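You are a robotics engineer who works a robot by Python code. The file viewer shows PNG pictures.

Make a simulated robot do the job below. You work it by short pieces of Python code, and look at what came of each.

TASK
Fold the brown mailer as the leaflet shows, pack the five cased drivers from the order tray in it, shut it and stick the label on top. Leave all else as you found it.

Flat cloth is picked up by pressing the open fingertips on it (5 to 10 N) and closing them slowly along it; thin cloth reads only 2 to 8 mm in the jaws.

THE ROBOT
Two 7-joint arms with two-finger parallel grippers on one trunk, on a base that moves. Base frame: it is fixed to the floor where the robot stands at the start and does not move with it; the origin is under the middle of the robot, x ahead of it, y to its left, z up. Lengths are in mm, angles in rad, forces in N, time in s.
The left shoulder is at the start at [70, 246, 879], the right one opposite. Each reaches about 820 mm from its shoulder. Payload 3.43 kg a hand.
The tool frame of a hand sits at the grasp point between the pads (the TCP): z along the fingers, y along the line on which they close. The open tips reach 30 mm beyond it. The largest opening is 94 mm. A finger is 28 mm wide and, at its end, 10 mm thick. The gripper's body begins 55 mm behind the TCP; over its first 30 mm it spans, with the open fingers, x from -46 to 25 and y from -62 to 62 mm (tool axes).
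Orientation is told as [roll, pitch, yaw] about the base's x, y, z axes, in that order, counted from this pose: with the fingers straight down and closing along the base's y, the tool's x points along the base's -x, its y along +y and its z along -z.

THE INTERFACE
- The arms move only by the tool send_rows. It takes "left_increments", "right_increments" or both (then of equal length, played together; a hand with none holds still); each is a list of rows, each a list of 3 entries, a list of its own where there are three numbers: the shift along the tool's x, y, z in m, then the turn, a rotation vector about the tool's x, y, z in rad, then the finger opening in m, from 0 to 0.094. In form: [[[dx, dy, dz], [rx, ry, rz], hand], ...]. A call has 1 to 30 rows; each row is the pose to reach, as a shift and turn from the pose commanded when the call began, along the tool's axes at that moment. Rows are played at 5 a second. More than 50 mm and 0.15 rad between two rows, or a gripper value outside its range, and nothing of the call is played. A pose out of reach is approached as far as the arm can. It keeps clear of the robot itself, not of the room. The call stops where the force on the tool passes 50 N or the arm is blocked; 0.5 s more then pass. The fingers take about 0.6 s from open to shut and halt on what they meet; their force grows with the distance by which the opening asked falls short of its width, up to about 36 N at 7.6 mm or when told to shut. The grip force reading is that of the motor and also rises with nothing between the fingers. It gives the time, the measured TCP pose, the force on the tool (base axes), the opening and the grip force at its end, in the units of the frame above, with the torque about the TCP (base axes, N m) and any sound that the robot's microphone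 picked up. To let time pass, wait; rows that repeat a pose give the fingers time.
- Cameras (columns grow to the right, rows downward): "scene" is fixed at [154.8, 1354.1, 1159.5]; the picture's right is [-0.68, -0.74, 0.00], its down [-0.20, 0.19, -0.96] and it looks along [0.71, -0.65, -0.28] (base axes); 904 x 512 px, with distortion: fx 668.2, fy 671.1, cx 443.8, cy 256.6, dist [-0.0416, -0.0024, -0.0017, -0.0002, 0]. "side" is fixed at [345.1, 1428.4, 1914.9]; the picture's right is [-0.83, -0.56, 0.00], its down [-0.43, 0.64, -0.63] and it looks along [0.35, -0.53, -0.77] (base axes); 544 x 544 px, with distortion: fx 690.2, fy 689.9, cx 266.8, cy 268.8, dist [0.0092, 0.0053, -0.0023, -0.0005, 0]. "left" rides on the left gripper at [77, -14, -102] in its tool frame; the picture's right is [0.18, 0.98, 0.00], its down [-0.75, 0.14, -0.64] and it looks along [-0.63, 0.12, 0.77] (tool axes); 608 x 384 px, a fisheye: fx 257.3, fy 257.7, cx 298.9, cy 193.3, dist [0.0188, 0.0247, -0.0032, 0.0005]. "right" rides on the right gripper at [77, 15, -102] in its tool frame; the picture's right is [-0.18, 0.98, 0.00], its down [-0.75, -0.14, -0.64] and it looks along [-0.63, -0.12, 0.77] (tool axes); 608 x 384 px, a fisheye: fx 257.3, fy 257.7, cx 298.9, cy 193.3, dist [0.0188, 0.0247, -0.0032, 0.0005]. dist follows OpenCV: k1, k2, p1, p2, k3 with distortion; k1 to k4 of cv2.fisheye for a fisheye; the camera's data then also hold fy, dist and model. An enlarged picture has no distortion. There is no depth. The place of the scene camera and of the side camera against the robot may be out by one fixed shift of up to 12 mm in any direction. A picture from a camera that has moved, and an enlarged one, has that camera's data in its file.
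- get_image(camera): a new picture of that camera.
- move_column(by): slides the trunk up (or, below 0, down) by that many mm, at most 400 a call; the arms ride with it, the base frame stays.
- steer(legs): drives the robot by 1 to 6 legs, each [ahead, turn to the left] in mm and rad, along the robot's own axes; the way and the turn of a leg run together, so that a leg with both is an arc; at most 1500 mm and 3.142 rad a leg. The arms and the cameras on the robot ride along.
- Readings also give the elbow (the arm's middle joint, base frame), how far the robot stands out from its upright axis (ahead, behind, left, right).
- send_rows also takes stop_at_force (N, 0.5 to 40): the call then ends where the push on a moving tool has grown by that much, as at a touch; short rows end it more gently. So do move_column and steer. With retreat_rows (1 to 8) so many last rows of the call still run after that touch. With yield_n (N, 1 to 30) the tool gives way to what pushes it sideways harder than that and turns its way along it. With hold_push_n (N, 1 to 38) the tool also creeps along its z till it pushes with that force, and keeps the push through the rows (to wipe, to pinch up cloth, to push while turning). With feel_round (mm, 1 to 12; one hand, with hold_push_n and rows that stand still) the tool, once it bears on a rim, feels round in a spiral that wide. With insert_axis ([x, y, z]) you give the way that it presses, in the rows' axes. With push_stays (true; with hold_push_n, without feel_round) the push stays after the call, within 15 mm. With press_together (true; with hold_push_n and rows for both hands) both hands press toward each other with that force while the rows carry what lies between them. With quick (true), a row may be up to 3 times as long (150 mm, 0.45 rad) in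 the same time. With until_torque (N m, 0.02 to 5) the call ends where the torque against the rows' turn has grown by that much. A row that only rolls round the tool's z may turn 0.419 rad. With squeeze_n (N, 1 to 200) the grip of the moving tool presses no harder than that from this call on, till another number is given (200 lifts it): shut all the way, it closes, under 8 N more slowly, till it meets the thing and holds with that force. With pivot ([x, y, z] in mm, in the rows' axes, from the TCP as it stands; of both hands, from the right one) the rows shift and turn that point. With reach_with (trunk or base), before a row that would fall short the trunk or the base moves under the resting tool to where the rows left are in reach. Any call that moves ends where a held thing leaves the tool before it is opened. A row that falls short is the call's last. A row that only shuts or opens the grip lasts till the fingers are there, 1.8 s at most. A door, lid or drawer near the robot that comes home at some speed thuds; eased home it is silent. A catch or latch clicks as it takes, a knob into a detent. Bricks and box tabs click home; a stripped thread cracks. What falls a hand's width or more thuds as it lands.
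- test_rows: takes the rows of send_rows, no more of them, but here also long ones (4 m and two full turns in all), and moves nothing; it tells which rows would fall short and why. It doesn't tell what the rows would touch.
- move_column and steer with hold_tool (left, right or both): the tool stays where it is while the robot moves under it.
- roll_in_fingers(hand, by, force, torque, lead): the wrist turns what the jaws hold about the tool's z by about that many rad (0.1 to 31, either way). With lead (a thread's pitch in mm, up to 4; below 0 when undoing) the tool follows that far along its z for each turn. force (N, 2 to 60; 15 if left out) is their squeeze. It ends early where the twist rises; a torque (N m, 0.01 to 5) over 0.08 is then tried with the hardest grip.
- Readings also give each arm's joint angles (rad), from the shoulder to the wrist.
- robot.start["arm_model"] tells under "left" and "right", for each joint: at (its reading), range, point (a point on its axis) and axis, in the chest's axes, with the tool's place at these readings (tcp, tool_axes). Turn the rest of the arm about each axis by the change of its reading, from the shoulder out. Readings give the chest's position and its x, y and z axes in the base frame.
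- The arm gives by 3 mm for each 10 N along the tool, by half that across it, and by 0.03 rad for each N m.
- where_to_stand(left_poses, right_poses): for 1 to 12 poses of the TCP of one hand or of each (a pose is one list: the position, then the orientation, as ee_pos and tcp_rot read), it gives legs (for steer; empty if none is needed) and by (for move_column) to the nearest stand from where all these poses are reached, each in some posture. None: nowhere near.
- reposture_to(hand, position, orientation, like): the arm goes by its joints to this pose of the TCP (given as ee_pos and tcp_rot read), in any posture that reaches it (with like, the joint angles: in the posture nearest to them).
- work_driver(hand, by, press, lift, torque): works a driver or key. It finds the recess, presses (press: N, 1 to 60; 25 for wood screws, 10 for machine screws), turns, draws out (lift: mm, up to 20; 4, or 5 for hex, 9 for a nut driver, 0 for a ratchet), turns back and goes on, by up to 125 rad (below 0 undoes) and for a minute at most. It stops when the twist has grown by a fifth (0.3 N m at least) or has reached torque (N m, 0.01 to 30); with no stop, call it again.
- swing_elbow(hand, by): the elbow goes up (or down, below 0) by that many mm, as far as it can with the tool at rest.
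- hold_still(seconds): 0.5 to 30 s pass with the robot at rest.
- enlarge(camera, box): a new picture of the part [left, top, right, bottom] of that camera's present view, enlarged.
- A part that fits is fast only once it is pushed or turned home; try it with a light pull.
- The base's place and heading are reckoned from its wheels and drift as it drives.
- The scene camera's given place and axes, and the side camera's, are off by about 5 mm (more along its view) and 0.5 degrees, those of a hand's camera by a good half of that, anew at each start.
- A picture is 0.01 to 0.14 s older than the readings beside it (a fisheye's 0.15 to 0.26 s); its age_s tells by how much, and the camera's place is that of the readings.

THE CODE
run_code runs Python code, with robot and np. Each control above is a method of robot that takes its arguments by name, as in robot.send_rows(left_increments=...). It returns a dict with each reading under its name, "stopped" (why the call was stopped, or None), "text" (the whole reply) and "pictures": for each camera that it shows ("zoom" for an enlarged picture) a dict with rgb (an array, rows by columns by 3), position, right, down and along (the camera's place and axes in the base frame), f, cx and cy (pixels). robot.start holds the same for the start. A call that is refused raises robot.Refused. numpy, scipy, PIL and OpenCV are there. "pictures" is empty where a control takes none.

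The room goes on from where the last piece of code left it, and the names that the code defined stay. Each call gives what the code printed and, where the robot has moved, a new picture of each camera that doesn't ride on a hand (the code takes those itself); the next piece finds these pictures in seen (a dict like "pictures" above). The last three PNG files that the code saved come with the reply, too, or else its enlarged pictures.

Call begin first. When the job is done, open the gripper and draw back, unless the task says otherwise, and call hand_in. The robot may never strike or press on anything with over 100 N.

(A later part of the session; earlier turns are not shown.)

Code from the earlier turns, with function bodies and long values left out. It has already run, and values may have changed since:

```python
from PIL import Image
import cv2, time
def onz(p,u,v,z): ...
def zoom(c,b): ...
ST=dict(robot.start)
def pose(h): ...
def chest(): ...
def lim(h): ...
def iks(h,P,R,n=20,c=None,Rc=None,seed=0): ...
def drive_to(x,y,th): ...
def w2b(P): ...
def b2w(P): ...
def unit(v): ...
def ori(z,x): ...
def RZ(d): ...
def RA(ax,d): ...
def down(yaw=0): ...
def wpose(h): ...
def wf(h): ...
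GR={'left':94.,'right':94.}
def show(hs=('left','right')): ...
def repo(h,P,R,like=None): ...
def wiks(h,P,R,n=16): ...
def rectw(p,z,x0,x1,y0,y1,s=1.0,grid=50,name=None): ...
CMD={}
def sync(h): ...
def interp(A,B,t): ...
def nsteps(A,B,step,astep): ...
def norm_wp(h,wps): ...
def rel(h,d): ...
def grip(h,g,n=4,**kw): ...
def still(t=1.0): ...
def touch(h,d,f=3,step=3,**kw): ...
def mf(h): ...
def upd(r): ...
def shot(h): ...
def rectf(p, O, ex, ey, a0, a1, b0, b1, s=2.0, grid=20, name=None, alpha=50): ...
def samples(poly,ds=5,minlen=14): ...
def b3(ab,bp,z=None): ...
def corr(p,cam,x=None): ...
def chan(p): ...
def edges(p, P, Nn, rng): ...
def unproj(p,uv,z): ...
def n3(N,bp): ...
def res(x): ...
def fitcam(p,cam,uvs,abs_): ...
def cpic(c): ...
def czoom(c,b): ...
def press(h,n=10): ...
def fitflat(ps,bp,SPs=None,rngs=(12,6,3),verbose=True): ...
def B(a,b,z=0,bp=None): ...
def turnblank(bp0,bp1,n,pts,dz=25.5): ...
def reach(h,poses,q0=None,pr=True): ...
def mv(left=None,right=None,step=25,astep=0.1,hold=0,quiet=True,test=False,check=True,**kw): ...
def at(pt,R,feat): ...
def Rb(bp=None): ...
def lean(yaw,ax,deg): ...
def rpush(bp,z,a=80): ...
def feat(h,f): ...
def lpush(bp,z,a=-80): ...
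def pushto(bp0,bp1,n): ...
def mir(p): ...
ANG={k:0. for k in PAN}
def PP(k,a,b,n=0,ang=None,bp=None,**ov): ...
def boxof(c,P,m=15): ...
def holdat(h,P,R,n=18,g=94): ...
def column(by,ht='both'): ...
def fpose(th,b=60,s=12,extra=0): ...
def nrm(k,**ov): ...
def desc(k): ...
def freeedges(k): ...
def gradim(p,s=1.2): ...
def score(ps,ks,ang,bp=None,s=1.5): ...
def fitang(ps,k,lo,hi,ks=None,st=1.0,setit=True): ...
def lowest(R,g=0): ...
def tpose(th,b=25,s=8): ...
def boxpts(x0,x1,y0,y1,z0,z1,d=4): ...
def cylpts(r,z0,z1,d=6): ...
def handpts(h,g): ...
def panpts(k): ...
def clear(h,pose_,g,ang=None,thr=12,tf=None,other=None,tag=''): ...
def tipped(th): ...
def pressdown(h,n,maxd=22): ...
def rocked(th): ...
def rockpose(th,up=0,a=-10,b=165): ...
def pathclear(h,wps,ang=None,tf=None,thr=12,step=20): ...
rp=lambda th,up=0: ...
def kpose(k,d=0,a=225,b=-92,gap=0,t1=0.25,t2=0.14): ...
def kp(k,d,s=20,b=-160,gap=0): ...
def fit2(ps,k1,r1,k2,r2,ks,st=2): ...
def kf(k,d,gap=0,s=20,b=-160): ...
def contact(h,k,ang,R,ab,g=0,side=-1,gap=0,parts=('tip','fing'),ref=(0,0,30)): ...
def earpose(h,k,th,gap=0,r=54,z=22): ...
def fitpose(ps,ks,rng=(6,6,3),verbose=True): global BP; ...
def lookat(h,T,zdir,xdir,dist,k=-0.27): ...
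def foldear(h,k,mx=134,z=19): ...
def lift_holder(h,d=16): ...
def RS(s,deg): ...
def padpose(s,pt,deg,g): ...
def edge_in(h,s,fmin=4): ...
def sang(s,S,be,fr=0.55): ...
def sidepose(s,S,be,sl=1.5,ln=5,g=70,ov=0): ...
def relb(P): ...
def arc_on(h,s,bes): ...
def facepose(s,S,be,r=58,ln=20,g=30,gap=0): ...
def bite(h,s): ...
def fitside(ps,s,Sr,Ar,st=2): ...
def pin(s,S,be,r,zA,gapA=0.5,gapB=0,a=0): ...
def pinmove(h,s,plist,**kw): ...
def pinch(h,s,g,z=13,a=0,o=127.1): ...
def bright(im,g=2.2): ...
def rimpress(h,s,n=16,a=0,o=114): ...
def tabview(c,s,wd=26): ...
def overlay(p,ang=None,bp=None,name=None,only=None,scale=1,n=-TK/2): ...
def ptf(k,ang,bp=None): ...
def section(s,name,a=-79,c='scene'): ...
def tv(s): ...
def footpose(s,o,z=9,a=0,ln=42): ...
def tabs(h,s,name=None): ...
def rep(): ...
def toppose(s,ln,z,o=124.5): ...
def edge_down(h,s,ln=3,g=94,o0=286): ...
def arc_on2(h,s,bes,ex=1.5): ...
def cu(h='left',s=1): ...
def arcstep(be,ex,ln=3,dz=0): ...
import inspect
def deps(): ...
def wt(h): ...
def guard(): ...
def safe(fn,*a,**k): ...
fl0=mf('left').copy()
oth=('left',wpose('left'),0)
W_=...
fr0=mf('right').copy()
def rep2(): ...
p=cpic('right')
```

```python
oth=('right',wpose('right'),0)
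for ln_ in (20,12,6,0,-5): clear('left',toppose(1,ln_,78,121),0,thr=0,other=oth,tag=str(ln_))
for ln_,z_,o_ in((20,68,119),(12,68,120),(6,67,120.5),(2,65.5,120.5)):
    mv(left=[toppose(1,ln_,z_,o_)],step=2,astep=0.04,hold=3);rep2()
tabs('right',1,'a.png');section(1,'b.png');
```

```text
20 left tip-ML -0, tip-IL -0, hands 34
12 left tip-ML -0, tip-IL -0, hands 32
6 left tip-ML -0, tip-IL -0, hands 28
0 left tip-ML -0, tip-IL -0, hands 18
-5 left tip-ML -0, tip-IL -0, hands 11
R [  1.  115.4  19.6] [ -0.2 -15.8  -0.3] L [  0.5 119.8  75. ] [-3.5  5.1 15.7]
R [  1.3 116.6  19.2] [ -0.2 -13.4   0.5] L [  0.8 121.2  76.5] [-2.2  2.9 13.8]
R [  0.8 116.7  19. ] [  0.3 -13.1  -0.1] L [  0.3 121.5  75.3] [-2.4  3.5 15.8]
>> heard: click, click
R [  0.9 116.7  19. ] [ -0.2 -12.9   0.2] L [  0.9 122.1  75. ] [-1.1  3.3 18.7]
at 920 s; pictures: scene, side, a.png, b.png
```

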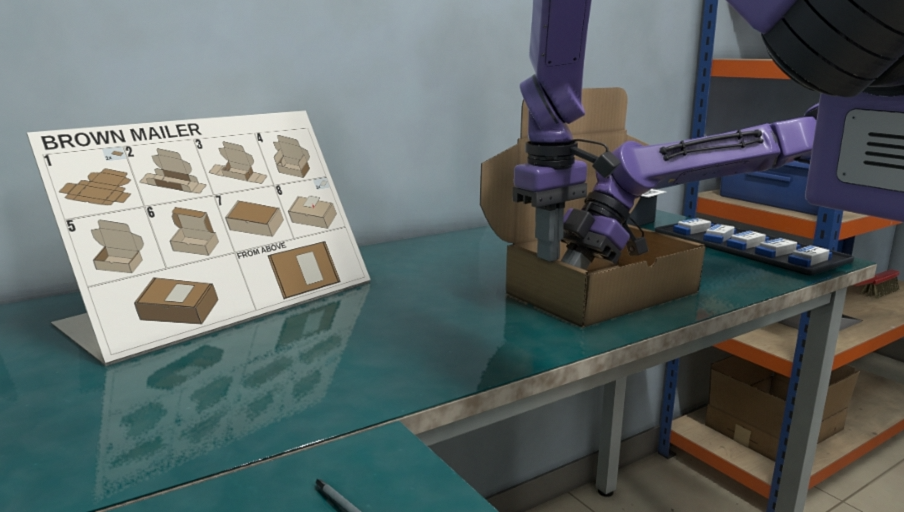

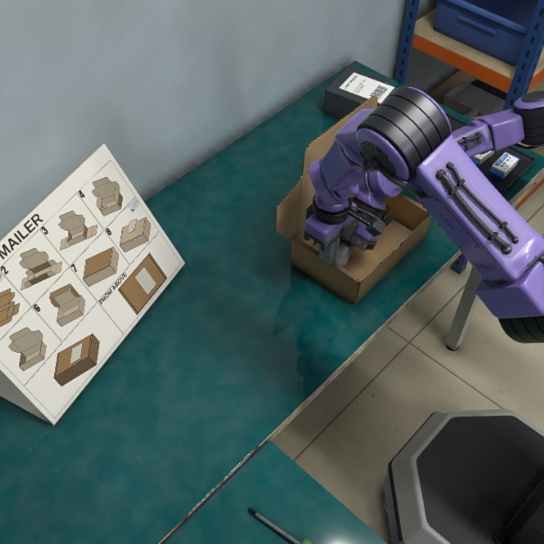

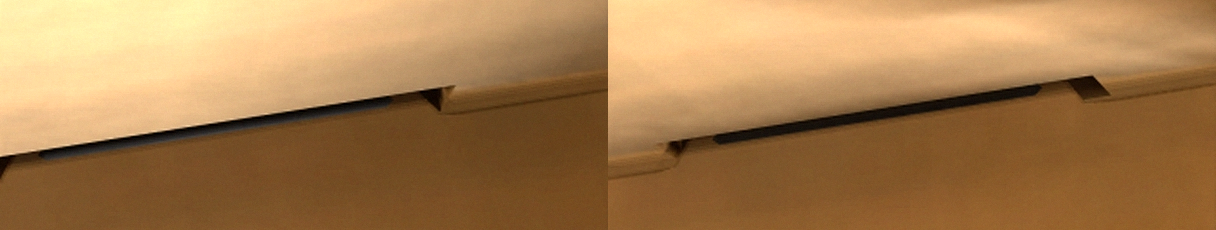

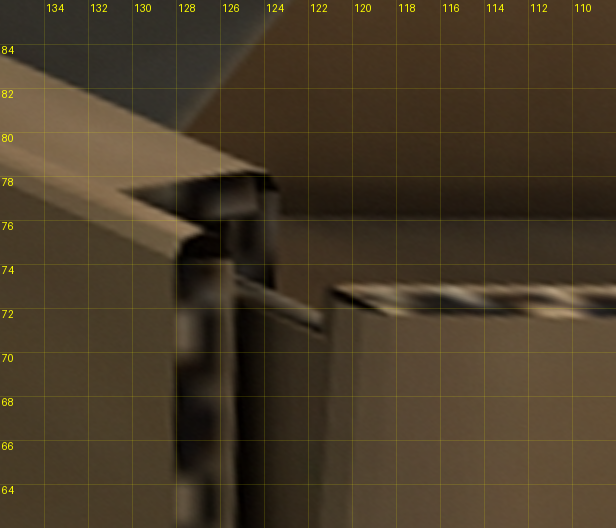

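```python
mv(right=[footpose(1,112,3,0,40)],step=3,hold=2);rep2()
mv(right=[footpose(1,88,8,0,38)],step=5,hold=2);rep2()
for ln_,z_,o_ in((-1,65,121),(-5,64,121),(-5,62,121)):
    mv(left=[toppose(1,ln_,z_,o_)],step=2,astep=0.04,hold=3);rep2()
im1=tabs('right',1)
mv(left=[toppose(1,-5,78,121),toppose(1,0,100,125)],step=4,hold=3);rep2()
im2=tabs('right',1);Image.fromarray(np.vstack([im1,im2])).save('a.png');section(1,'b.png');
```

```text
R [ -0.9 112.8  19.9] [-0.8 -0.4  0.5] L [  0.8 122.   74.9] [-0.2 -1.  18.5]
R [-1.8 87.6 26.5] [-0.3 -0.8  0.5] L [  0.8 121.8  74.9] [-0.8 -1.1 18.6]
R [-2.  87.6 26.7] [-0.4 -0.1  0.4] L [  0.5 120.9  74.3] [-1.9 -0.9 21.5]
R [-1.7 87.8 24. ] [-0.2 -0.   0.3] L [  1.  120.1  73.6] [-3.3 -0.8 24.4]
!! left off by [ 1.  -1.2 11.3]
R [-1.9 87.6 24.3] [-0.3 -0.4  0.6] L [  1.  119.9  73.3] [-4.5 -1.2 29.1]
R [ 1.1 88.  23.6] [-0.5 -0.3  0.6] L [ -1.2 126.2 100.5] [-0.6 -0.2  0.4]
at 929 s; pictures: scene, side, a.png, b.png
```

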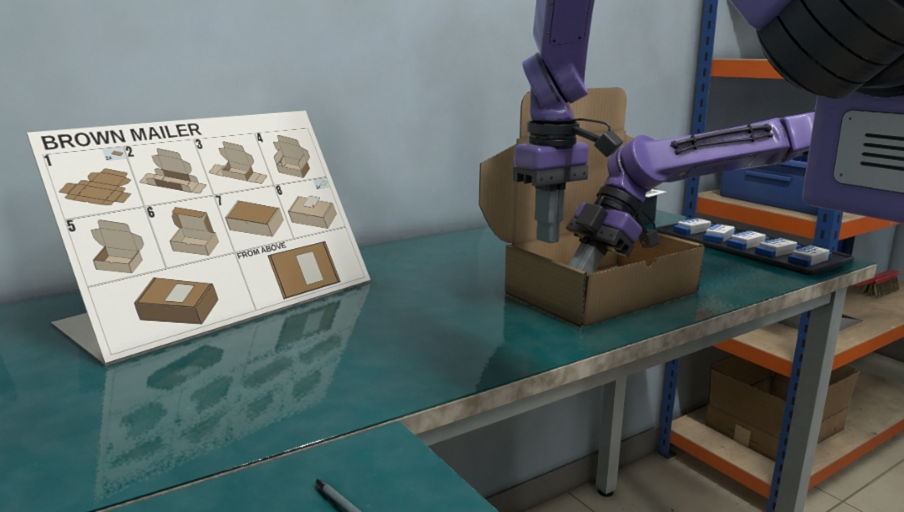

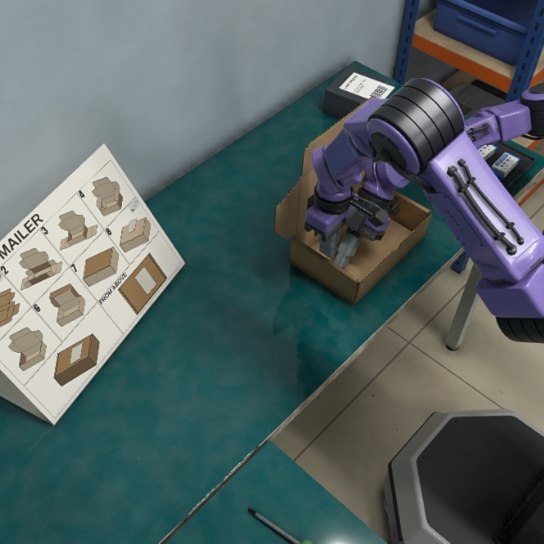

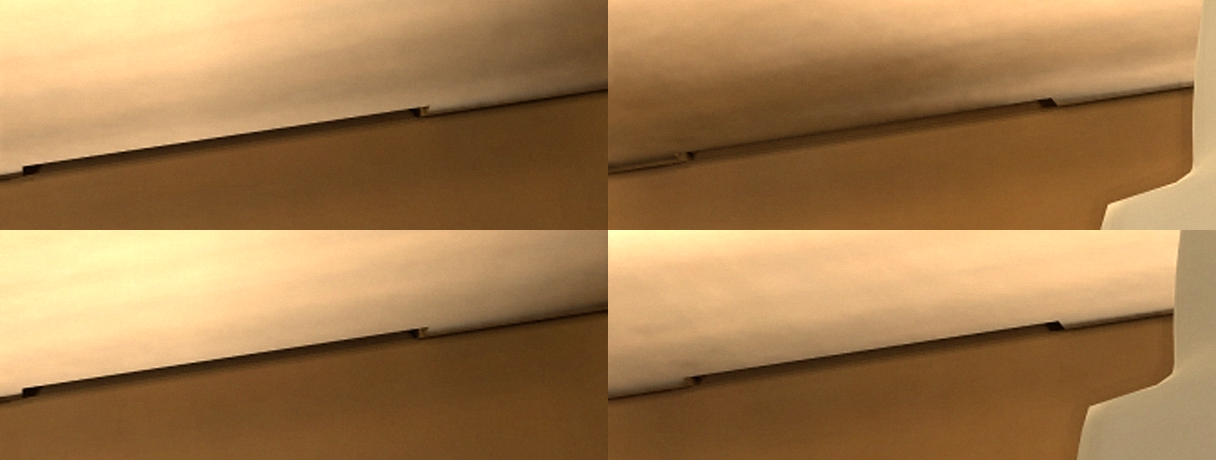

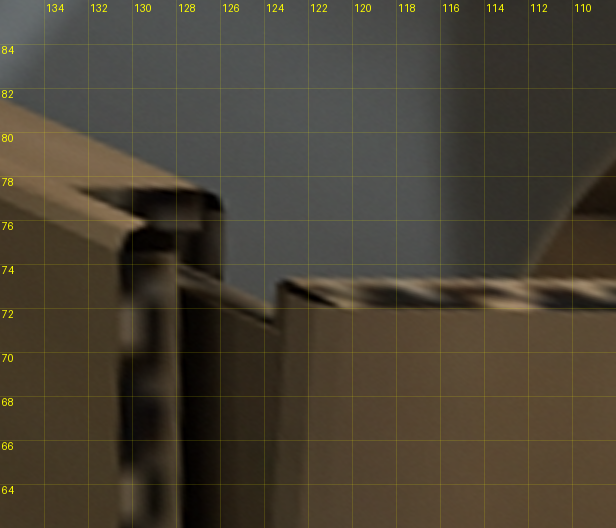

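```python
ANG.update(SL=90,ML=90,IL=90,SR=90,MR=90,IR=90)
mv(left=[(B(0,150,170),RS(1,0),0),(B(-30,230,230),RS(1,0),60)],step=20)
W_=[footpose(1,70,35,0,33),footpose(1,50,90,0,25),(B(-10,-20,200),Rb()@down(90),0),(np.array([440.,-80,1020]),down(45),60),(np.array([430.,-120,1030]),down(0),60)]
pathclear('right',W_,thr=10)
mv(right=W_,step=18,astep=0.1,hold=3)
ps_=[cpic('left'),cpic('right'),cpic('scene'),cpic('side')]
fitpose(ps_,['F','base','K','SR','SL'])
overlay(ps_[1],ANG,name='a.png',scale=2);overlay(ps_[0],ANG,name='b.png',scale=2)
```

```text
pathclear done
pose [481.7  45.4   1.6] 844.0
at 939 s; pictures: scene, side, a.png, b.png
```

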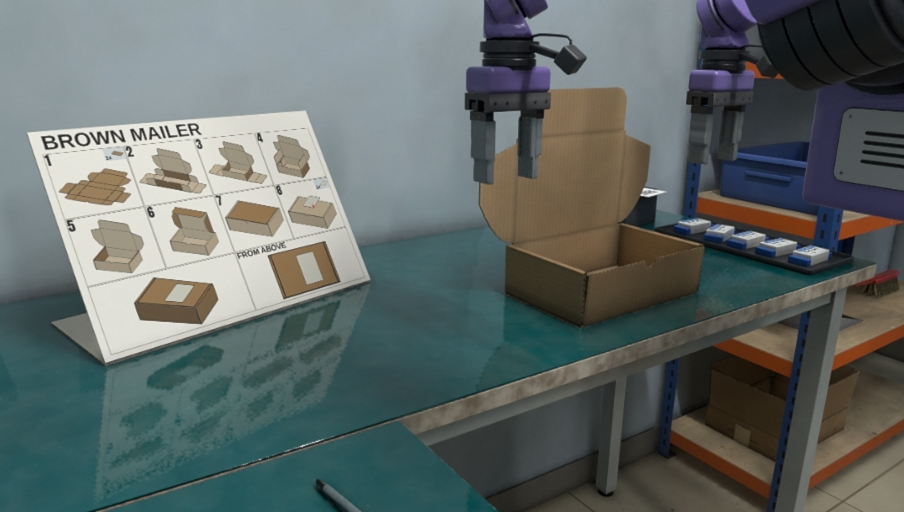

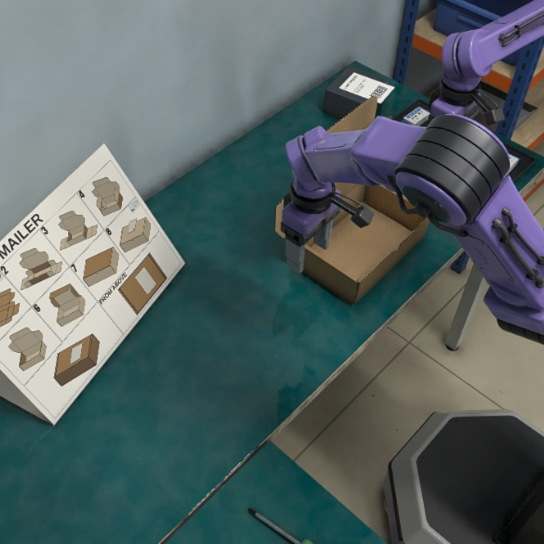

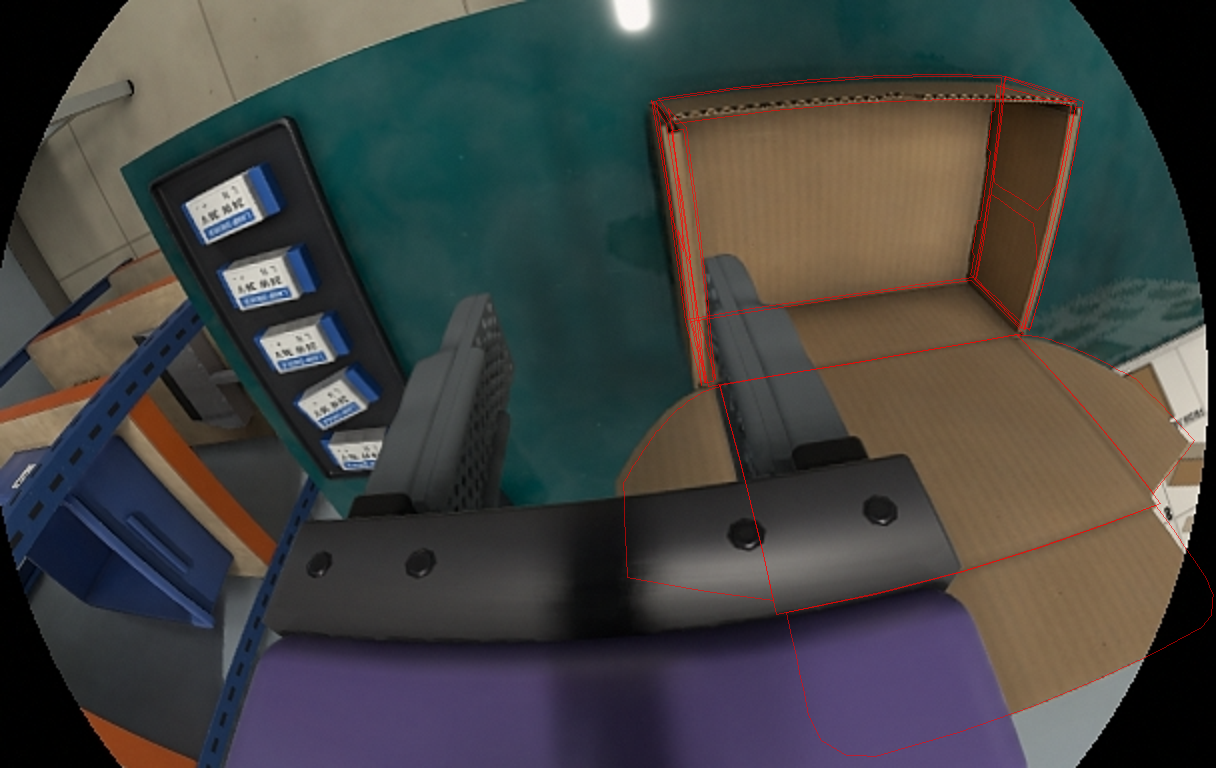

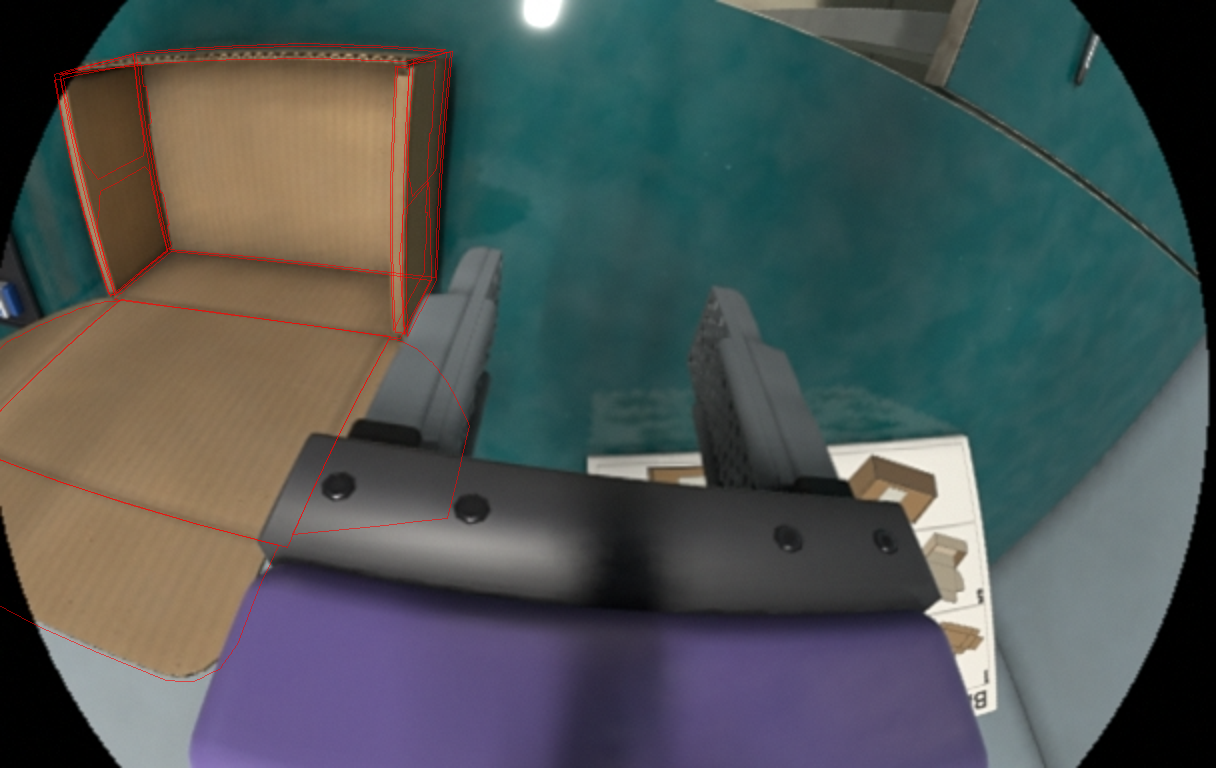

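```python
def elb(h): return b2w(np.array(ST[h+'_elbow'])).round(0)
print(elb('right'),elb('left'))
mv(right=[(np.array([420.,-250,1010]),down(0),94)],step=20,hold=2);print(elb('right'))
pA=cpic('right')
mv(right=[(np.array([470.,-340,990]),down(0),94)],step=20,hold=2);print(elb('right'))
pB=cpic('right')
rectw(pB,828,340,720,-480,-290,3,20,'a.png');rectw(pA,828,340,720,-480,-290,3,20,'b.png')
Image.fromarray(bright(pB['rgb'],1.2)).resize((1216,768)).save('c.png')
```

```text
[ 284. -416. 1290.] [ 190.  368. 1428.]
[ 200. -503. 1242.]
[ 186. -508. 1228.]
at 943 s; pictures: scene, side, a.png, b.png, c.png
```

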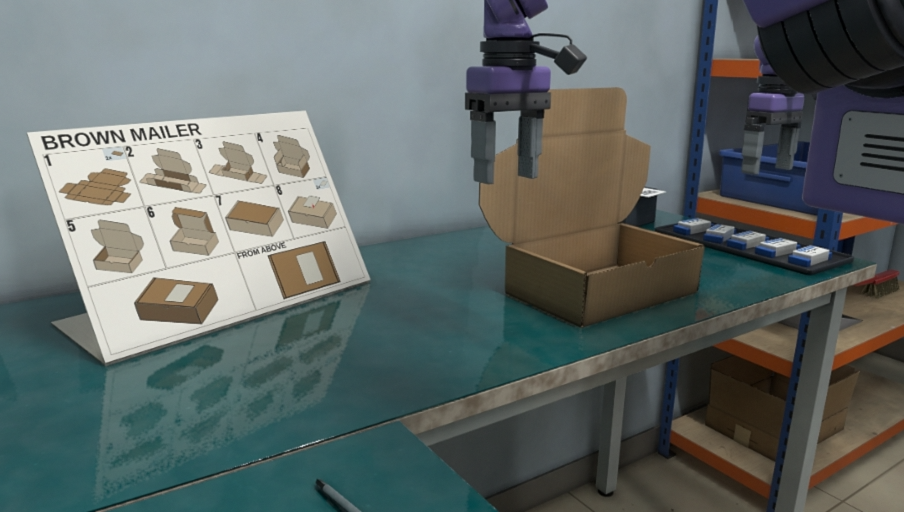

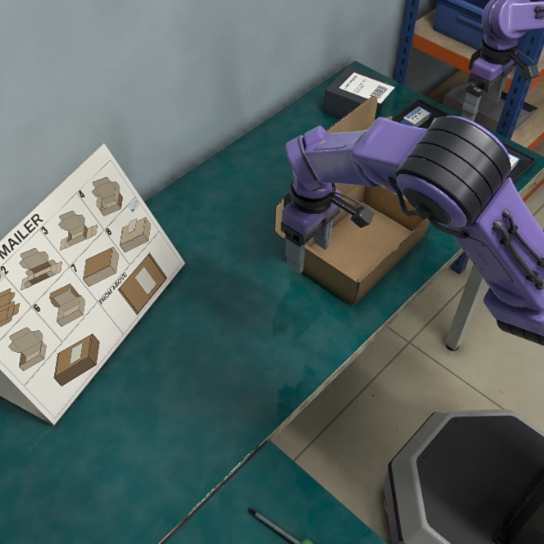

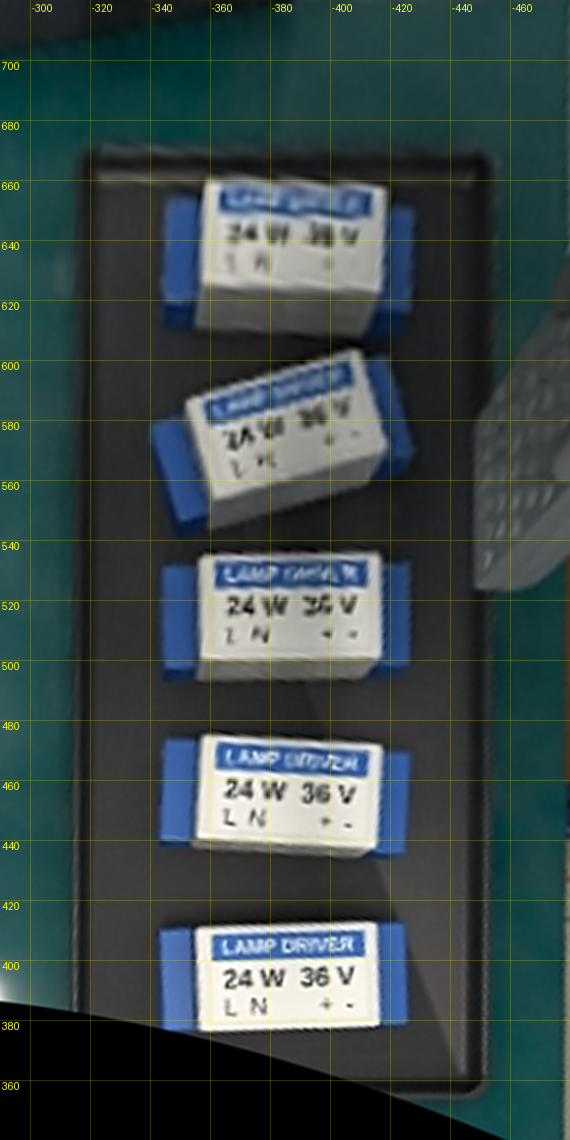

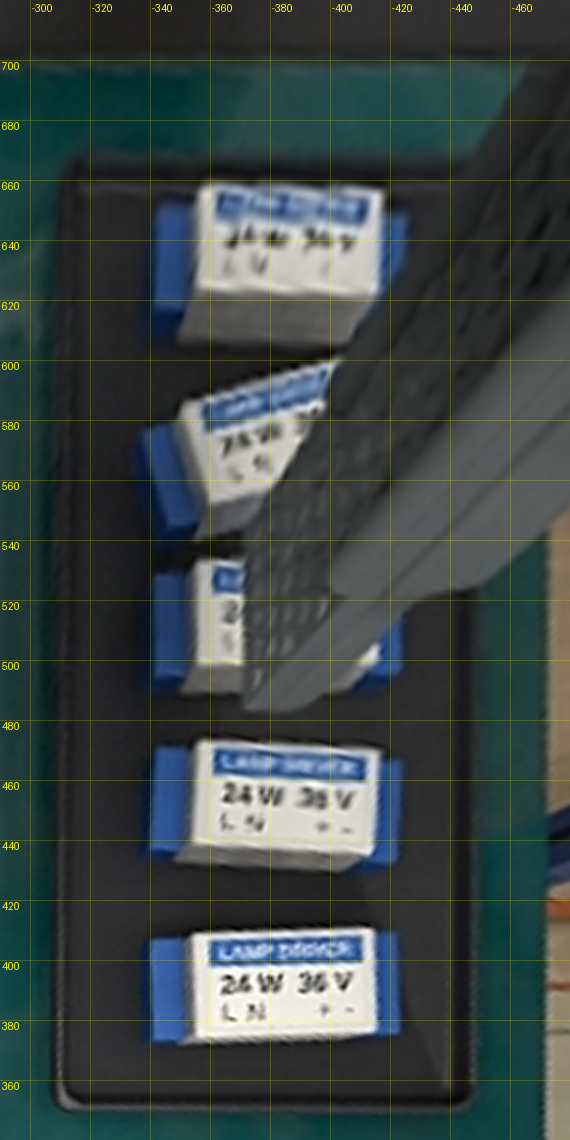

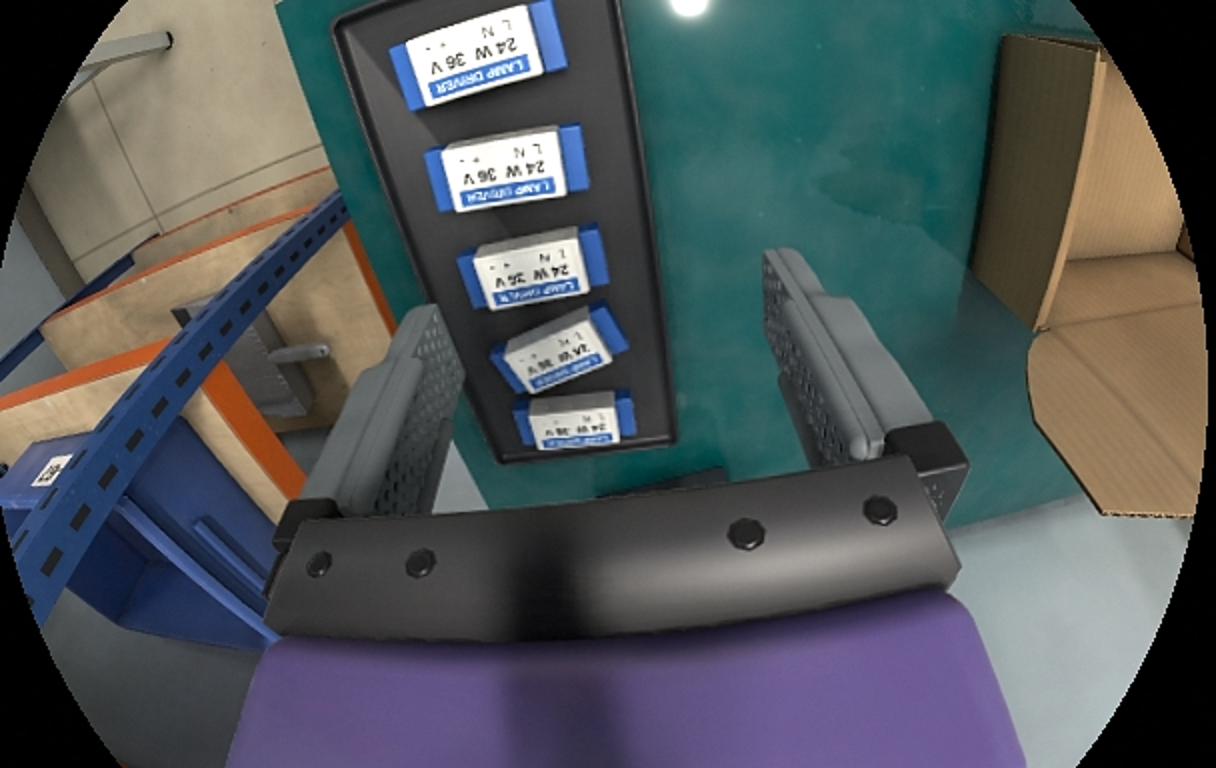

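```python
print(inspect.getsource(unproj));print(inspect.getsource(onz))
def ray2(p,uv):
    X=b2w(onz(p,uv,700.));C=b2w(np.array(p['position']));d=(np.ravel(X)-C)[:2];return C[:2],d/np.linalg.norm(d)
def inter2(r1,r2):
    t=np.linalg.solve(np.c_[r1[1],-r2[1]],r2[0]-r1[0]);return r1[0]+t[0]*r1[1]
sc=cpic('scene');sd=cpic('side')
r1=ray2(pB,[200/2,335/2]);r2=ray2(sc,[828,240]);r3=ray2(sd,[512,110])
print('upright',inter2(r1,r2).round(0),inter2(r1,r3).round(0))
def topface(p,u,v,z=826,s=4):
    I=np.array(rectw(p,z,u-32,u+32,v-50,v+50,s,0)).astype(int)
    m=(I.min(2)>0.72*np.percentile(I.min(2),97)).astype(np.uint8)
    m=cv2.morphologyEx(m,cv2.MORPH_OPEN,np.ones((3,3),np.uint8))
    n,lab,st,ce=cv2.connectedComponentsWithStats(cv2.dilate(m,np.ones((9,9),np.uint8)));k=1+np.argmax(st[1:,4])
    pts=np.argwhere((lab==k)&(m>0))[:,::-1].astype(np.float32);(cx,cy),(w_,h_),an=cv2.minAreaRect(pts)
    if w_<h_: w_,h_,an=h_,w_,an-90
    an=(an+90)%180-90
    return np.round([u+32-cy/s,v+50-cx/s,-an,w_/s,h_/s],1)
for u_,v_ in((394,-386),(455,-386),(518,-386),(578,-386),(641,-387)): print(topface(pB,u_,v_))
```

```text
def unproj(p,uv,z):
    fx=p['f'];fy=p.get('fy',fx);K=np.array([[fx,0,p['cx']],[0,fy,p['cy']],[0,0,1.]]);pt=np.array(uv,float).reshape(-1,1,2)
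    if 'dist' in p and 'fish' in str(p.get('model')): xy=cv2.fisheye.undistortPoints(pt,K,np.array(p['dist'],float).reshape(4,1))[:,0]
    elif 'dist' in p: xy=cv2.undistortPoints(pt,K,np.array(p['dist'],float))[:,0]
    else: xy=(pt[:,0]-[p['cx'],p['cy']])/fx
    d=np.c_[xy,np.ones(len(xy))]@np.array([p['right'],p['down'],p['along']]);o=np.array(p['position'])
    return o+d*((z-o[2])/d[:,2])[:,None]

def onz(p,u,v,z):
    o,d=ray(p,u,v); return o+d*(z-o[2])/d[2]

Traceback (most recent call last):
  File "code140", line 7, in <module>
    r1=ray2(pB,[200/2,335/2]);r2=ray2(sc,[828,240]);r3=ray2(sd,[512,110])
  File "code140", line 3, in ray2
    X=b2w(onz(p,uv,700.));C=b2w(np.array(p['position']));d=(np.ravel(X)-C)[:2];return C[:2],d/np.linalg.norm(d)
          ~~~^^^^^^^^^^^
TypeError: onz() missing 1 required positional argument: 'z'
at 943 s; pictures: none, as the robot has not moved
```

```python
def ray2(p,uv):
    X=b2w(unproj(p,uv,700.)[0]);C=b2w(np.array(p['position']));d=(np.ravel(X)-C)[:2];return C[:2],d/np.linalg.norm(d)
r1=ray2(pB,[200/2,335/2]);r2=ray2(sc,[828,240]);r3=ray2(sd,[512,110])
print('upright',inter2(r1,r2).round(0),inter2(r1,r3).round(0))
def topface(p,u,v,z=826,s=4):
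    I=np.array(rectw(p,z,u-32,u+32,v-50,v+50,s,0)).astype(int)
    m=(I.min(2)>0.72*np.percentile(I.min(2),97)).astype(np.uint8)
    m=cv2.morphologyEx(m,cv2.MORPH_OPEN,np.ones((3,3),np.uint8))
    n,lab,st,ce=cv2.connectedComponentsWithStats(cv2.dilate(m,np.ones((9,9),np.uint8)));k=1+np.argmax(st[1:,4])
    pts=np.argwhere((lab==k)&(m>0))[:,::-1].astype(np.float32);(cx,cy),(w_,h_),an=cv2.minAreaRect(pts)
    if w_<h_: w_,h_,an=h_,w_,an-90
    an=(an+90)%180-90
    return np.round([u+32-cy/s,v+50-cx/s,-an,w_/s,h_/s],1)
for u_,v_ in((394,-386),(455,-386),(518,-386),(578,-386),(641,-387)): print(topface(pB,u_,v_))
bx=boxof('scene',[np.array([370,-330,800.]),np.array([480,-440,840.]),np.array([370,-440,800.]),np.array([480,-330,840.])],4);print(bx)
Image.fromarray(zoom('scene',bx)['rgb']).save('a.png')
```

```text
upright [ 534. -725.] [-415. 1942.]
[ 394.5 -386.2    1.6   60.6   34.7]
[ 456.5 -386.7   -3.2   60.5   35.1]
[ 518.6 -387.1    0.4   60.7   35.1]
[ 579.9 -385.6   16.4   60.8   35.3]
[ 643.2 -387.8   -2.1   60.4   35.3]
[np.float64(746.3214690768667), np.float64(223.2715175066621), np.float64(841.4335715345258), np.float64(275.9525128438646)]
at 943 s; pictures: a.png
```

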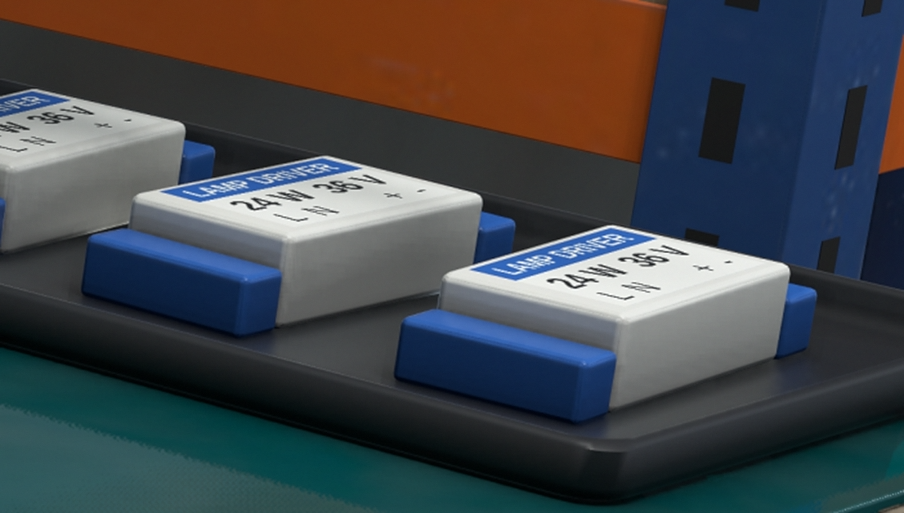

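```python
DRV=[[394.5,-386.2,1.6],[456.5,-386.7,-3.2],[518.6,-387.1,0.4],[579.9,-385.6,16.4],[643.2,-387.8,-2.1]]
def hover(i):
    u,v,an=DRV[i]
    mv(right=[(np.array([u,v,960.]),down(an),94),(np.array([u,v,885.]),down(an),94)],step=22,hold=3)
    p=cpic('right');m=topface(p,u,v,825.5);print('drv',i,m,'elb',elb('right'),'tcp',wpose('right')[0].round(1))
    return p,m
mv(left=[(np.array([430.,340,1040]),down(0),60)],step=25)
p,m=hover(0)
u_,v_=m[:2]
I_=rectw(p,817,u_-40,u_+40,v_-60,v_+60,8,10,'a.png')
Image.fromarray(bright(p['rgb'],1.2)).resize((1216,768)).save('b.png')
```

```text
drv 0 [ 392.1 -384.6    1.7   59.9   35. ] elb [ 115. -533. 1183.] tcp [ 395.8 -389.7  885.4]
at 947 s; pictures: scene, side, a.png, b.png
```

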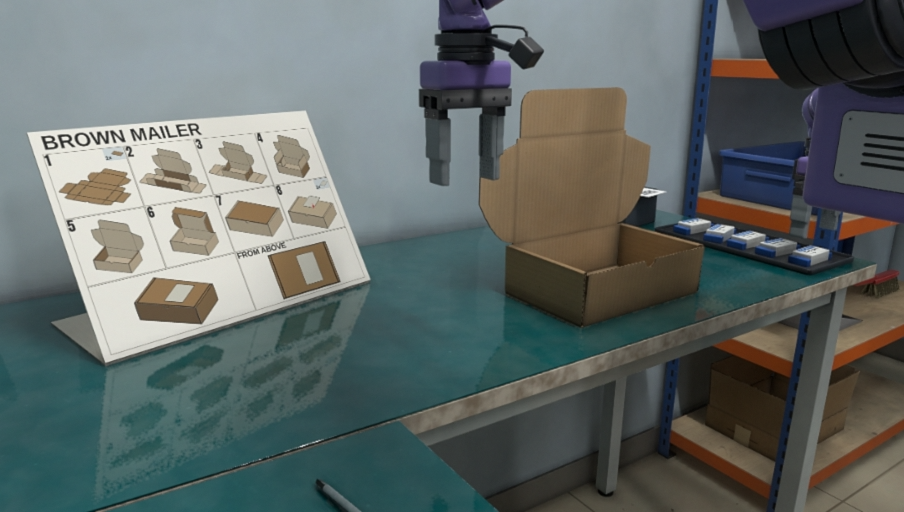

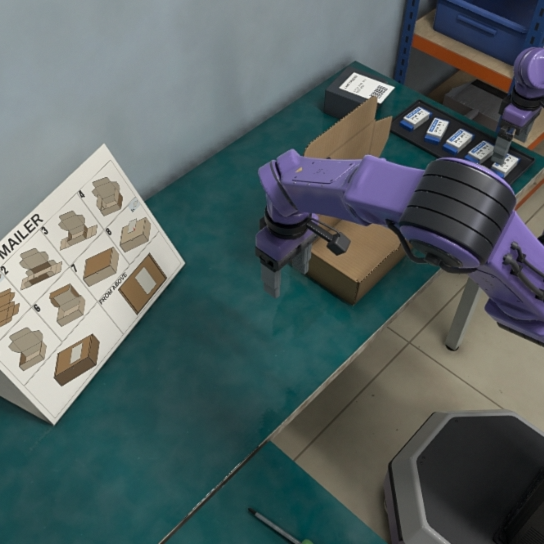

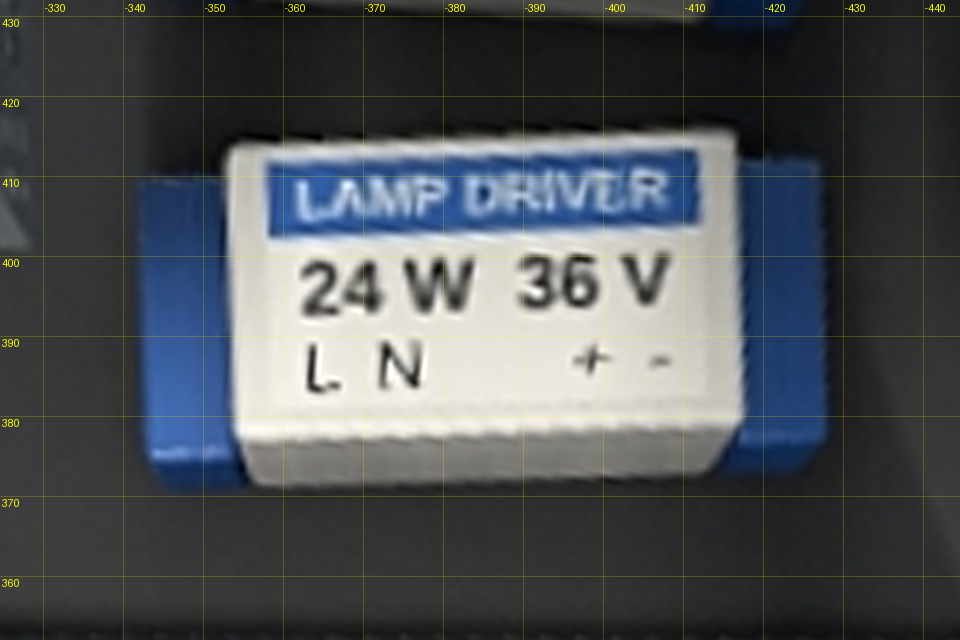

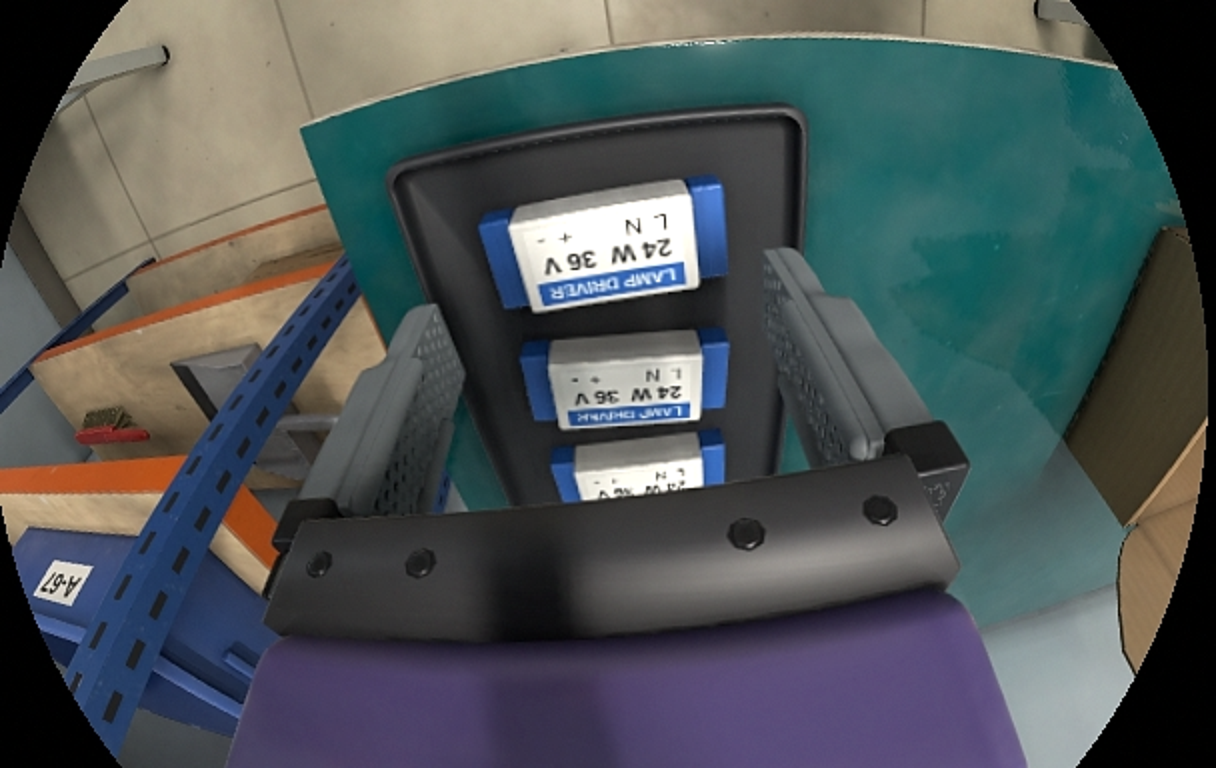

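```python
def exact(h,P,R,g=None,n=3,tol=0.9,axes=(1,1,1)):
    g=GR[h] if g is None else g;P=np.array(P,float);off=np.zeros(3)
    mv(**{h:[(P,R,g)]},step=10,hold=2)
    for i in range(n):
        e=(P-wpose(h)[0])*np.array(axes)
        if np.linalg.norm(e)<tol:break
        off+=0.8*e;mv(**{h:[(P+off,R,g)]},step=4,hold=2)
    return off
def pickdrv(m):
    u,v,an=m[:3];R=down(an)
    off=exact('right',[u,v,853],R,94,axes=(1,1,0));print('above',wpose('right')[0].round(1),off.round(1))
    r=mv(right=[(np.array([u,v,837.])+off,R,94)],step=4,hold=1,stop_at_force=5)
    print('down',wpose('right')[0].round(1),wf('right').round(1),r['stopped'])
    if r['stopped']: return False
    mv(right=[(*CMD['right'],79)],hold=4);print('w',ST['right_width'],'gf',ST['right_grasp_force'],mf('right').round(1),wpose('right')[0].round(1))
    return 80<ST['right_width']<88
ok=pickdrv(m);print(ok)
p=cpic('right');Image.fromarray(bright(p['rgb'],1.2)).resize((1216,768)).save('b.png')
```

```text
above [ 391.5 -385.3  851.7] [0.6 0.8 0. ]
down [ 390.9 -385.9  837.5] [-0.2  0.3 -0.3] None
w 84.9 gf 28.2 [0.1 0.  0.2] [ 390.9 -385.9  837.3]
True
at 951 s; pictures: scene, side, b.png
```

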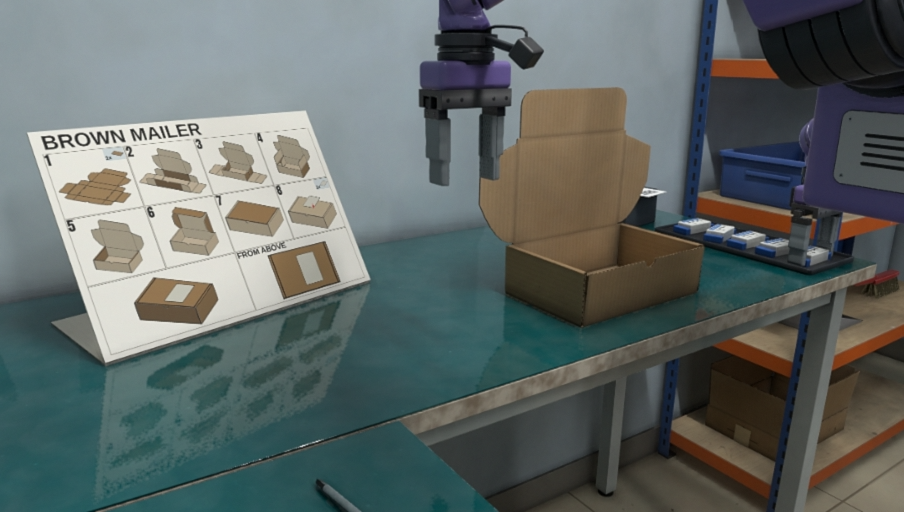

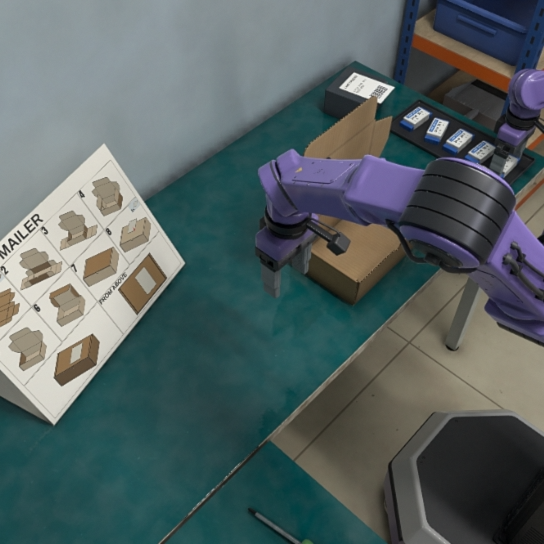

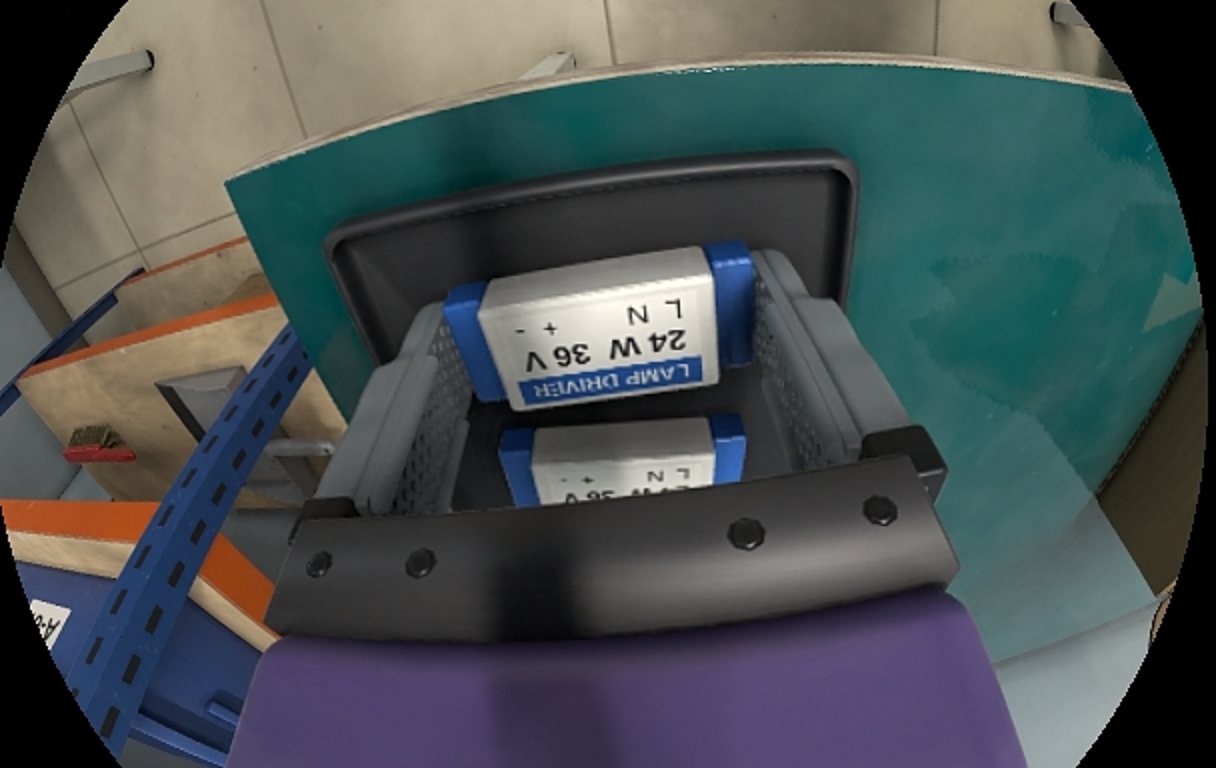

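```python
def placedrv(b,a=7):
    P,R=CMD['right'];Rq=Rb()@down(90)
    mv(right=[(P+[0,0,30],R)],step=6,hold=3);print('weight',mf('right').round(2),ST['right_width'])
    W_=[(np.array([P[0],P[1],955.]),R),(np.array([465.,-330,960]),down(20)),(np.array([460.,-200,960]),down(70)),(B(0,-90,155),Rq),(B(a,b,150),Rq),(B(a,b,70),Rq)]
    pathclear('right',W_,thr=8)
    mv(right=W_,step=20,astep=0.1,hold=2);print('w',ST['right_width'])
    off=exact('right',B(a,b,62),Rq,axes=(1,1,0))
    r=mv(right=[(B(a,b,28)+off,Rq)],step=3,stop_at_force=3)
    print('down',relb(wpose('right')[0]).round(1),wf('right').round(1),r['stopped'])
    if relb(wpose('right')[0])[2]>37: print('too high');return False
    P,R=CMD['right']
    mv(right=[(P,R,93)],hold=3)
    mv(right=[(P+[0,0,30],R,93)],step=6);mv(right=[(B(a-4,b,150),Rq,93)],step=20,hold=2)
    return True
print(placedrv(77))
p=cpic('right');Image.fromarray(bright(p['rgb'],1.2)).resize((1216,768)).save('b.png')
```

```text
weight [ 0.01  0.33 -0.22] 84.9
pathclear done
w 84.9
>> stopped in row 12 (right hand): the force on the tool changed by as much as was asked; the commanded pose now lies on the row's line, as far along as the tool got
down [ 6.2 77.6 31.3] [1.2 0.4 1. ] stopped in row 12 (right hand): the force on the tool changed by as much as was asked; the commanded pose now lies on the row's line, as far along as the tool got
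True
at 971 s; pictures: scene, side, b.png
```

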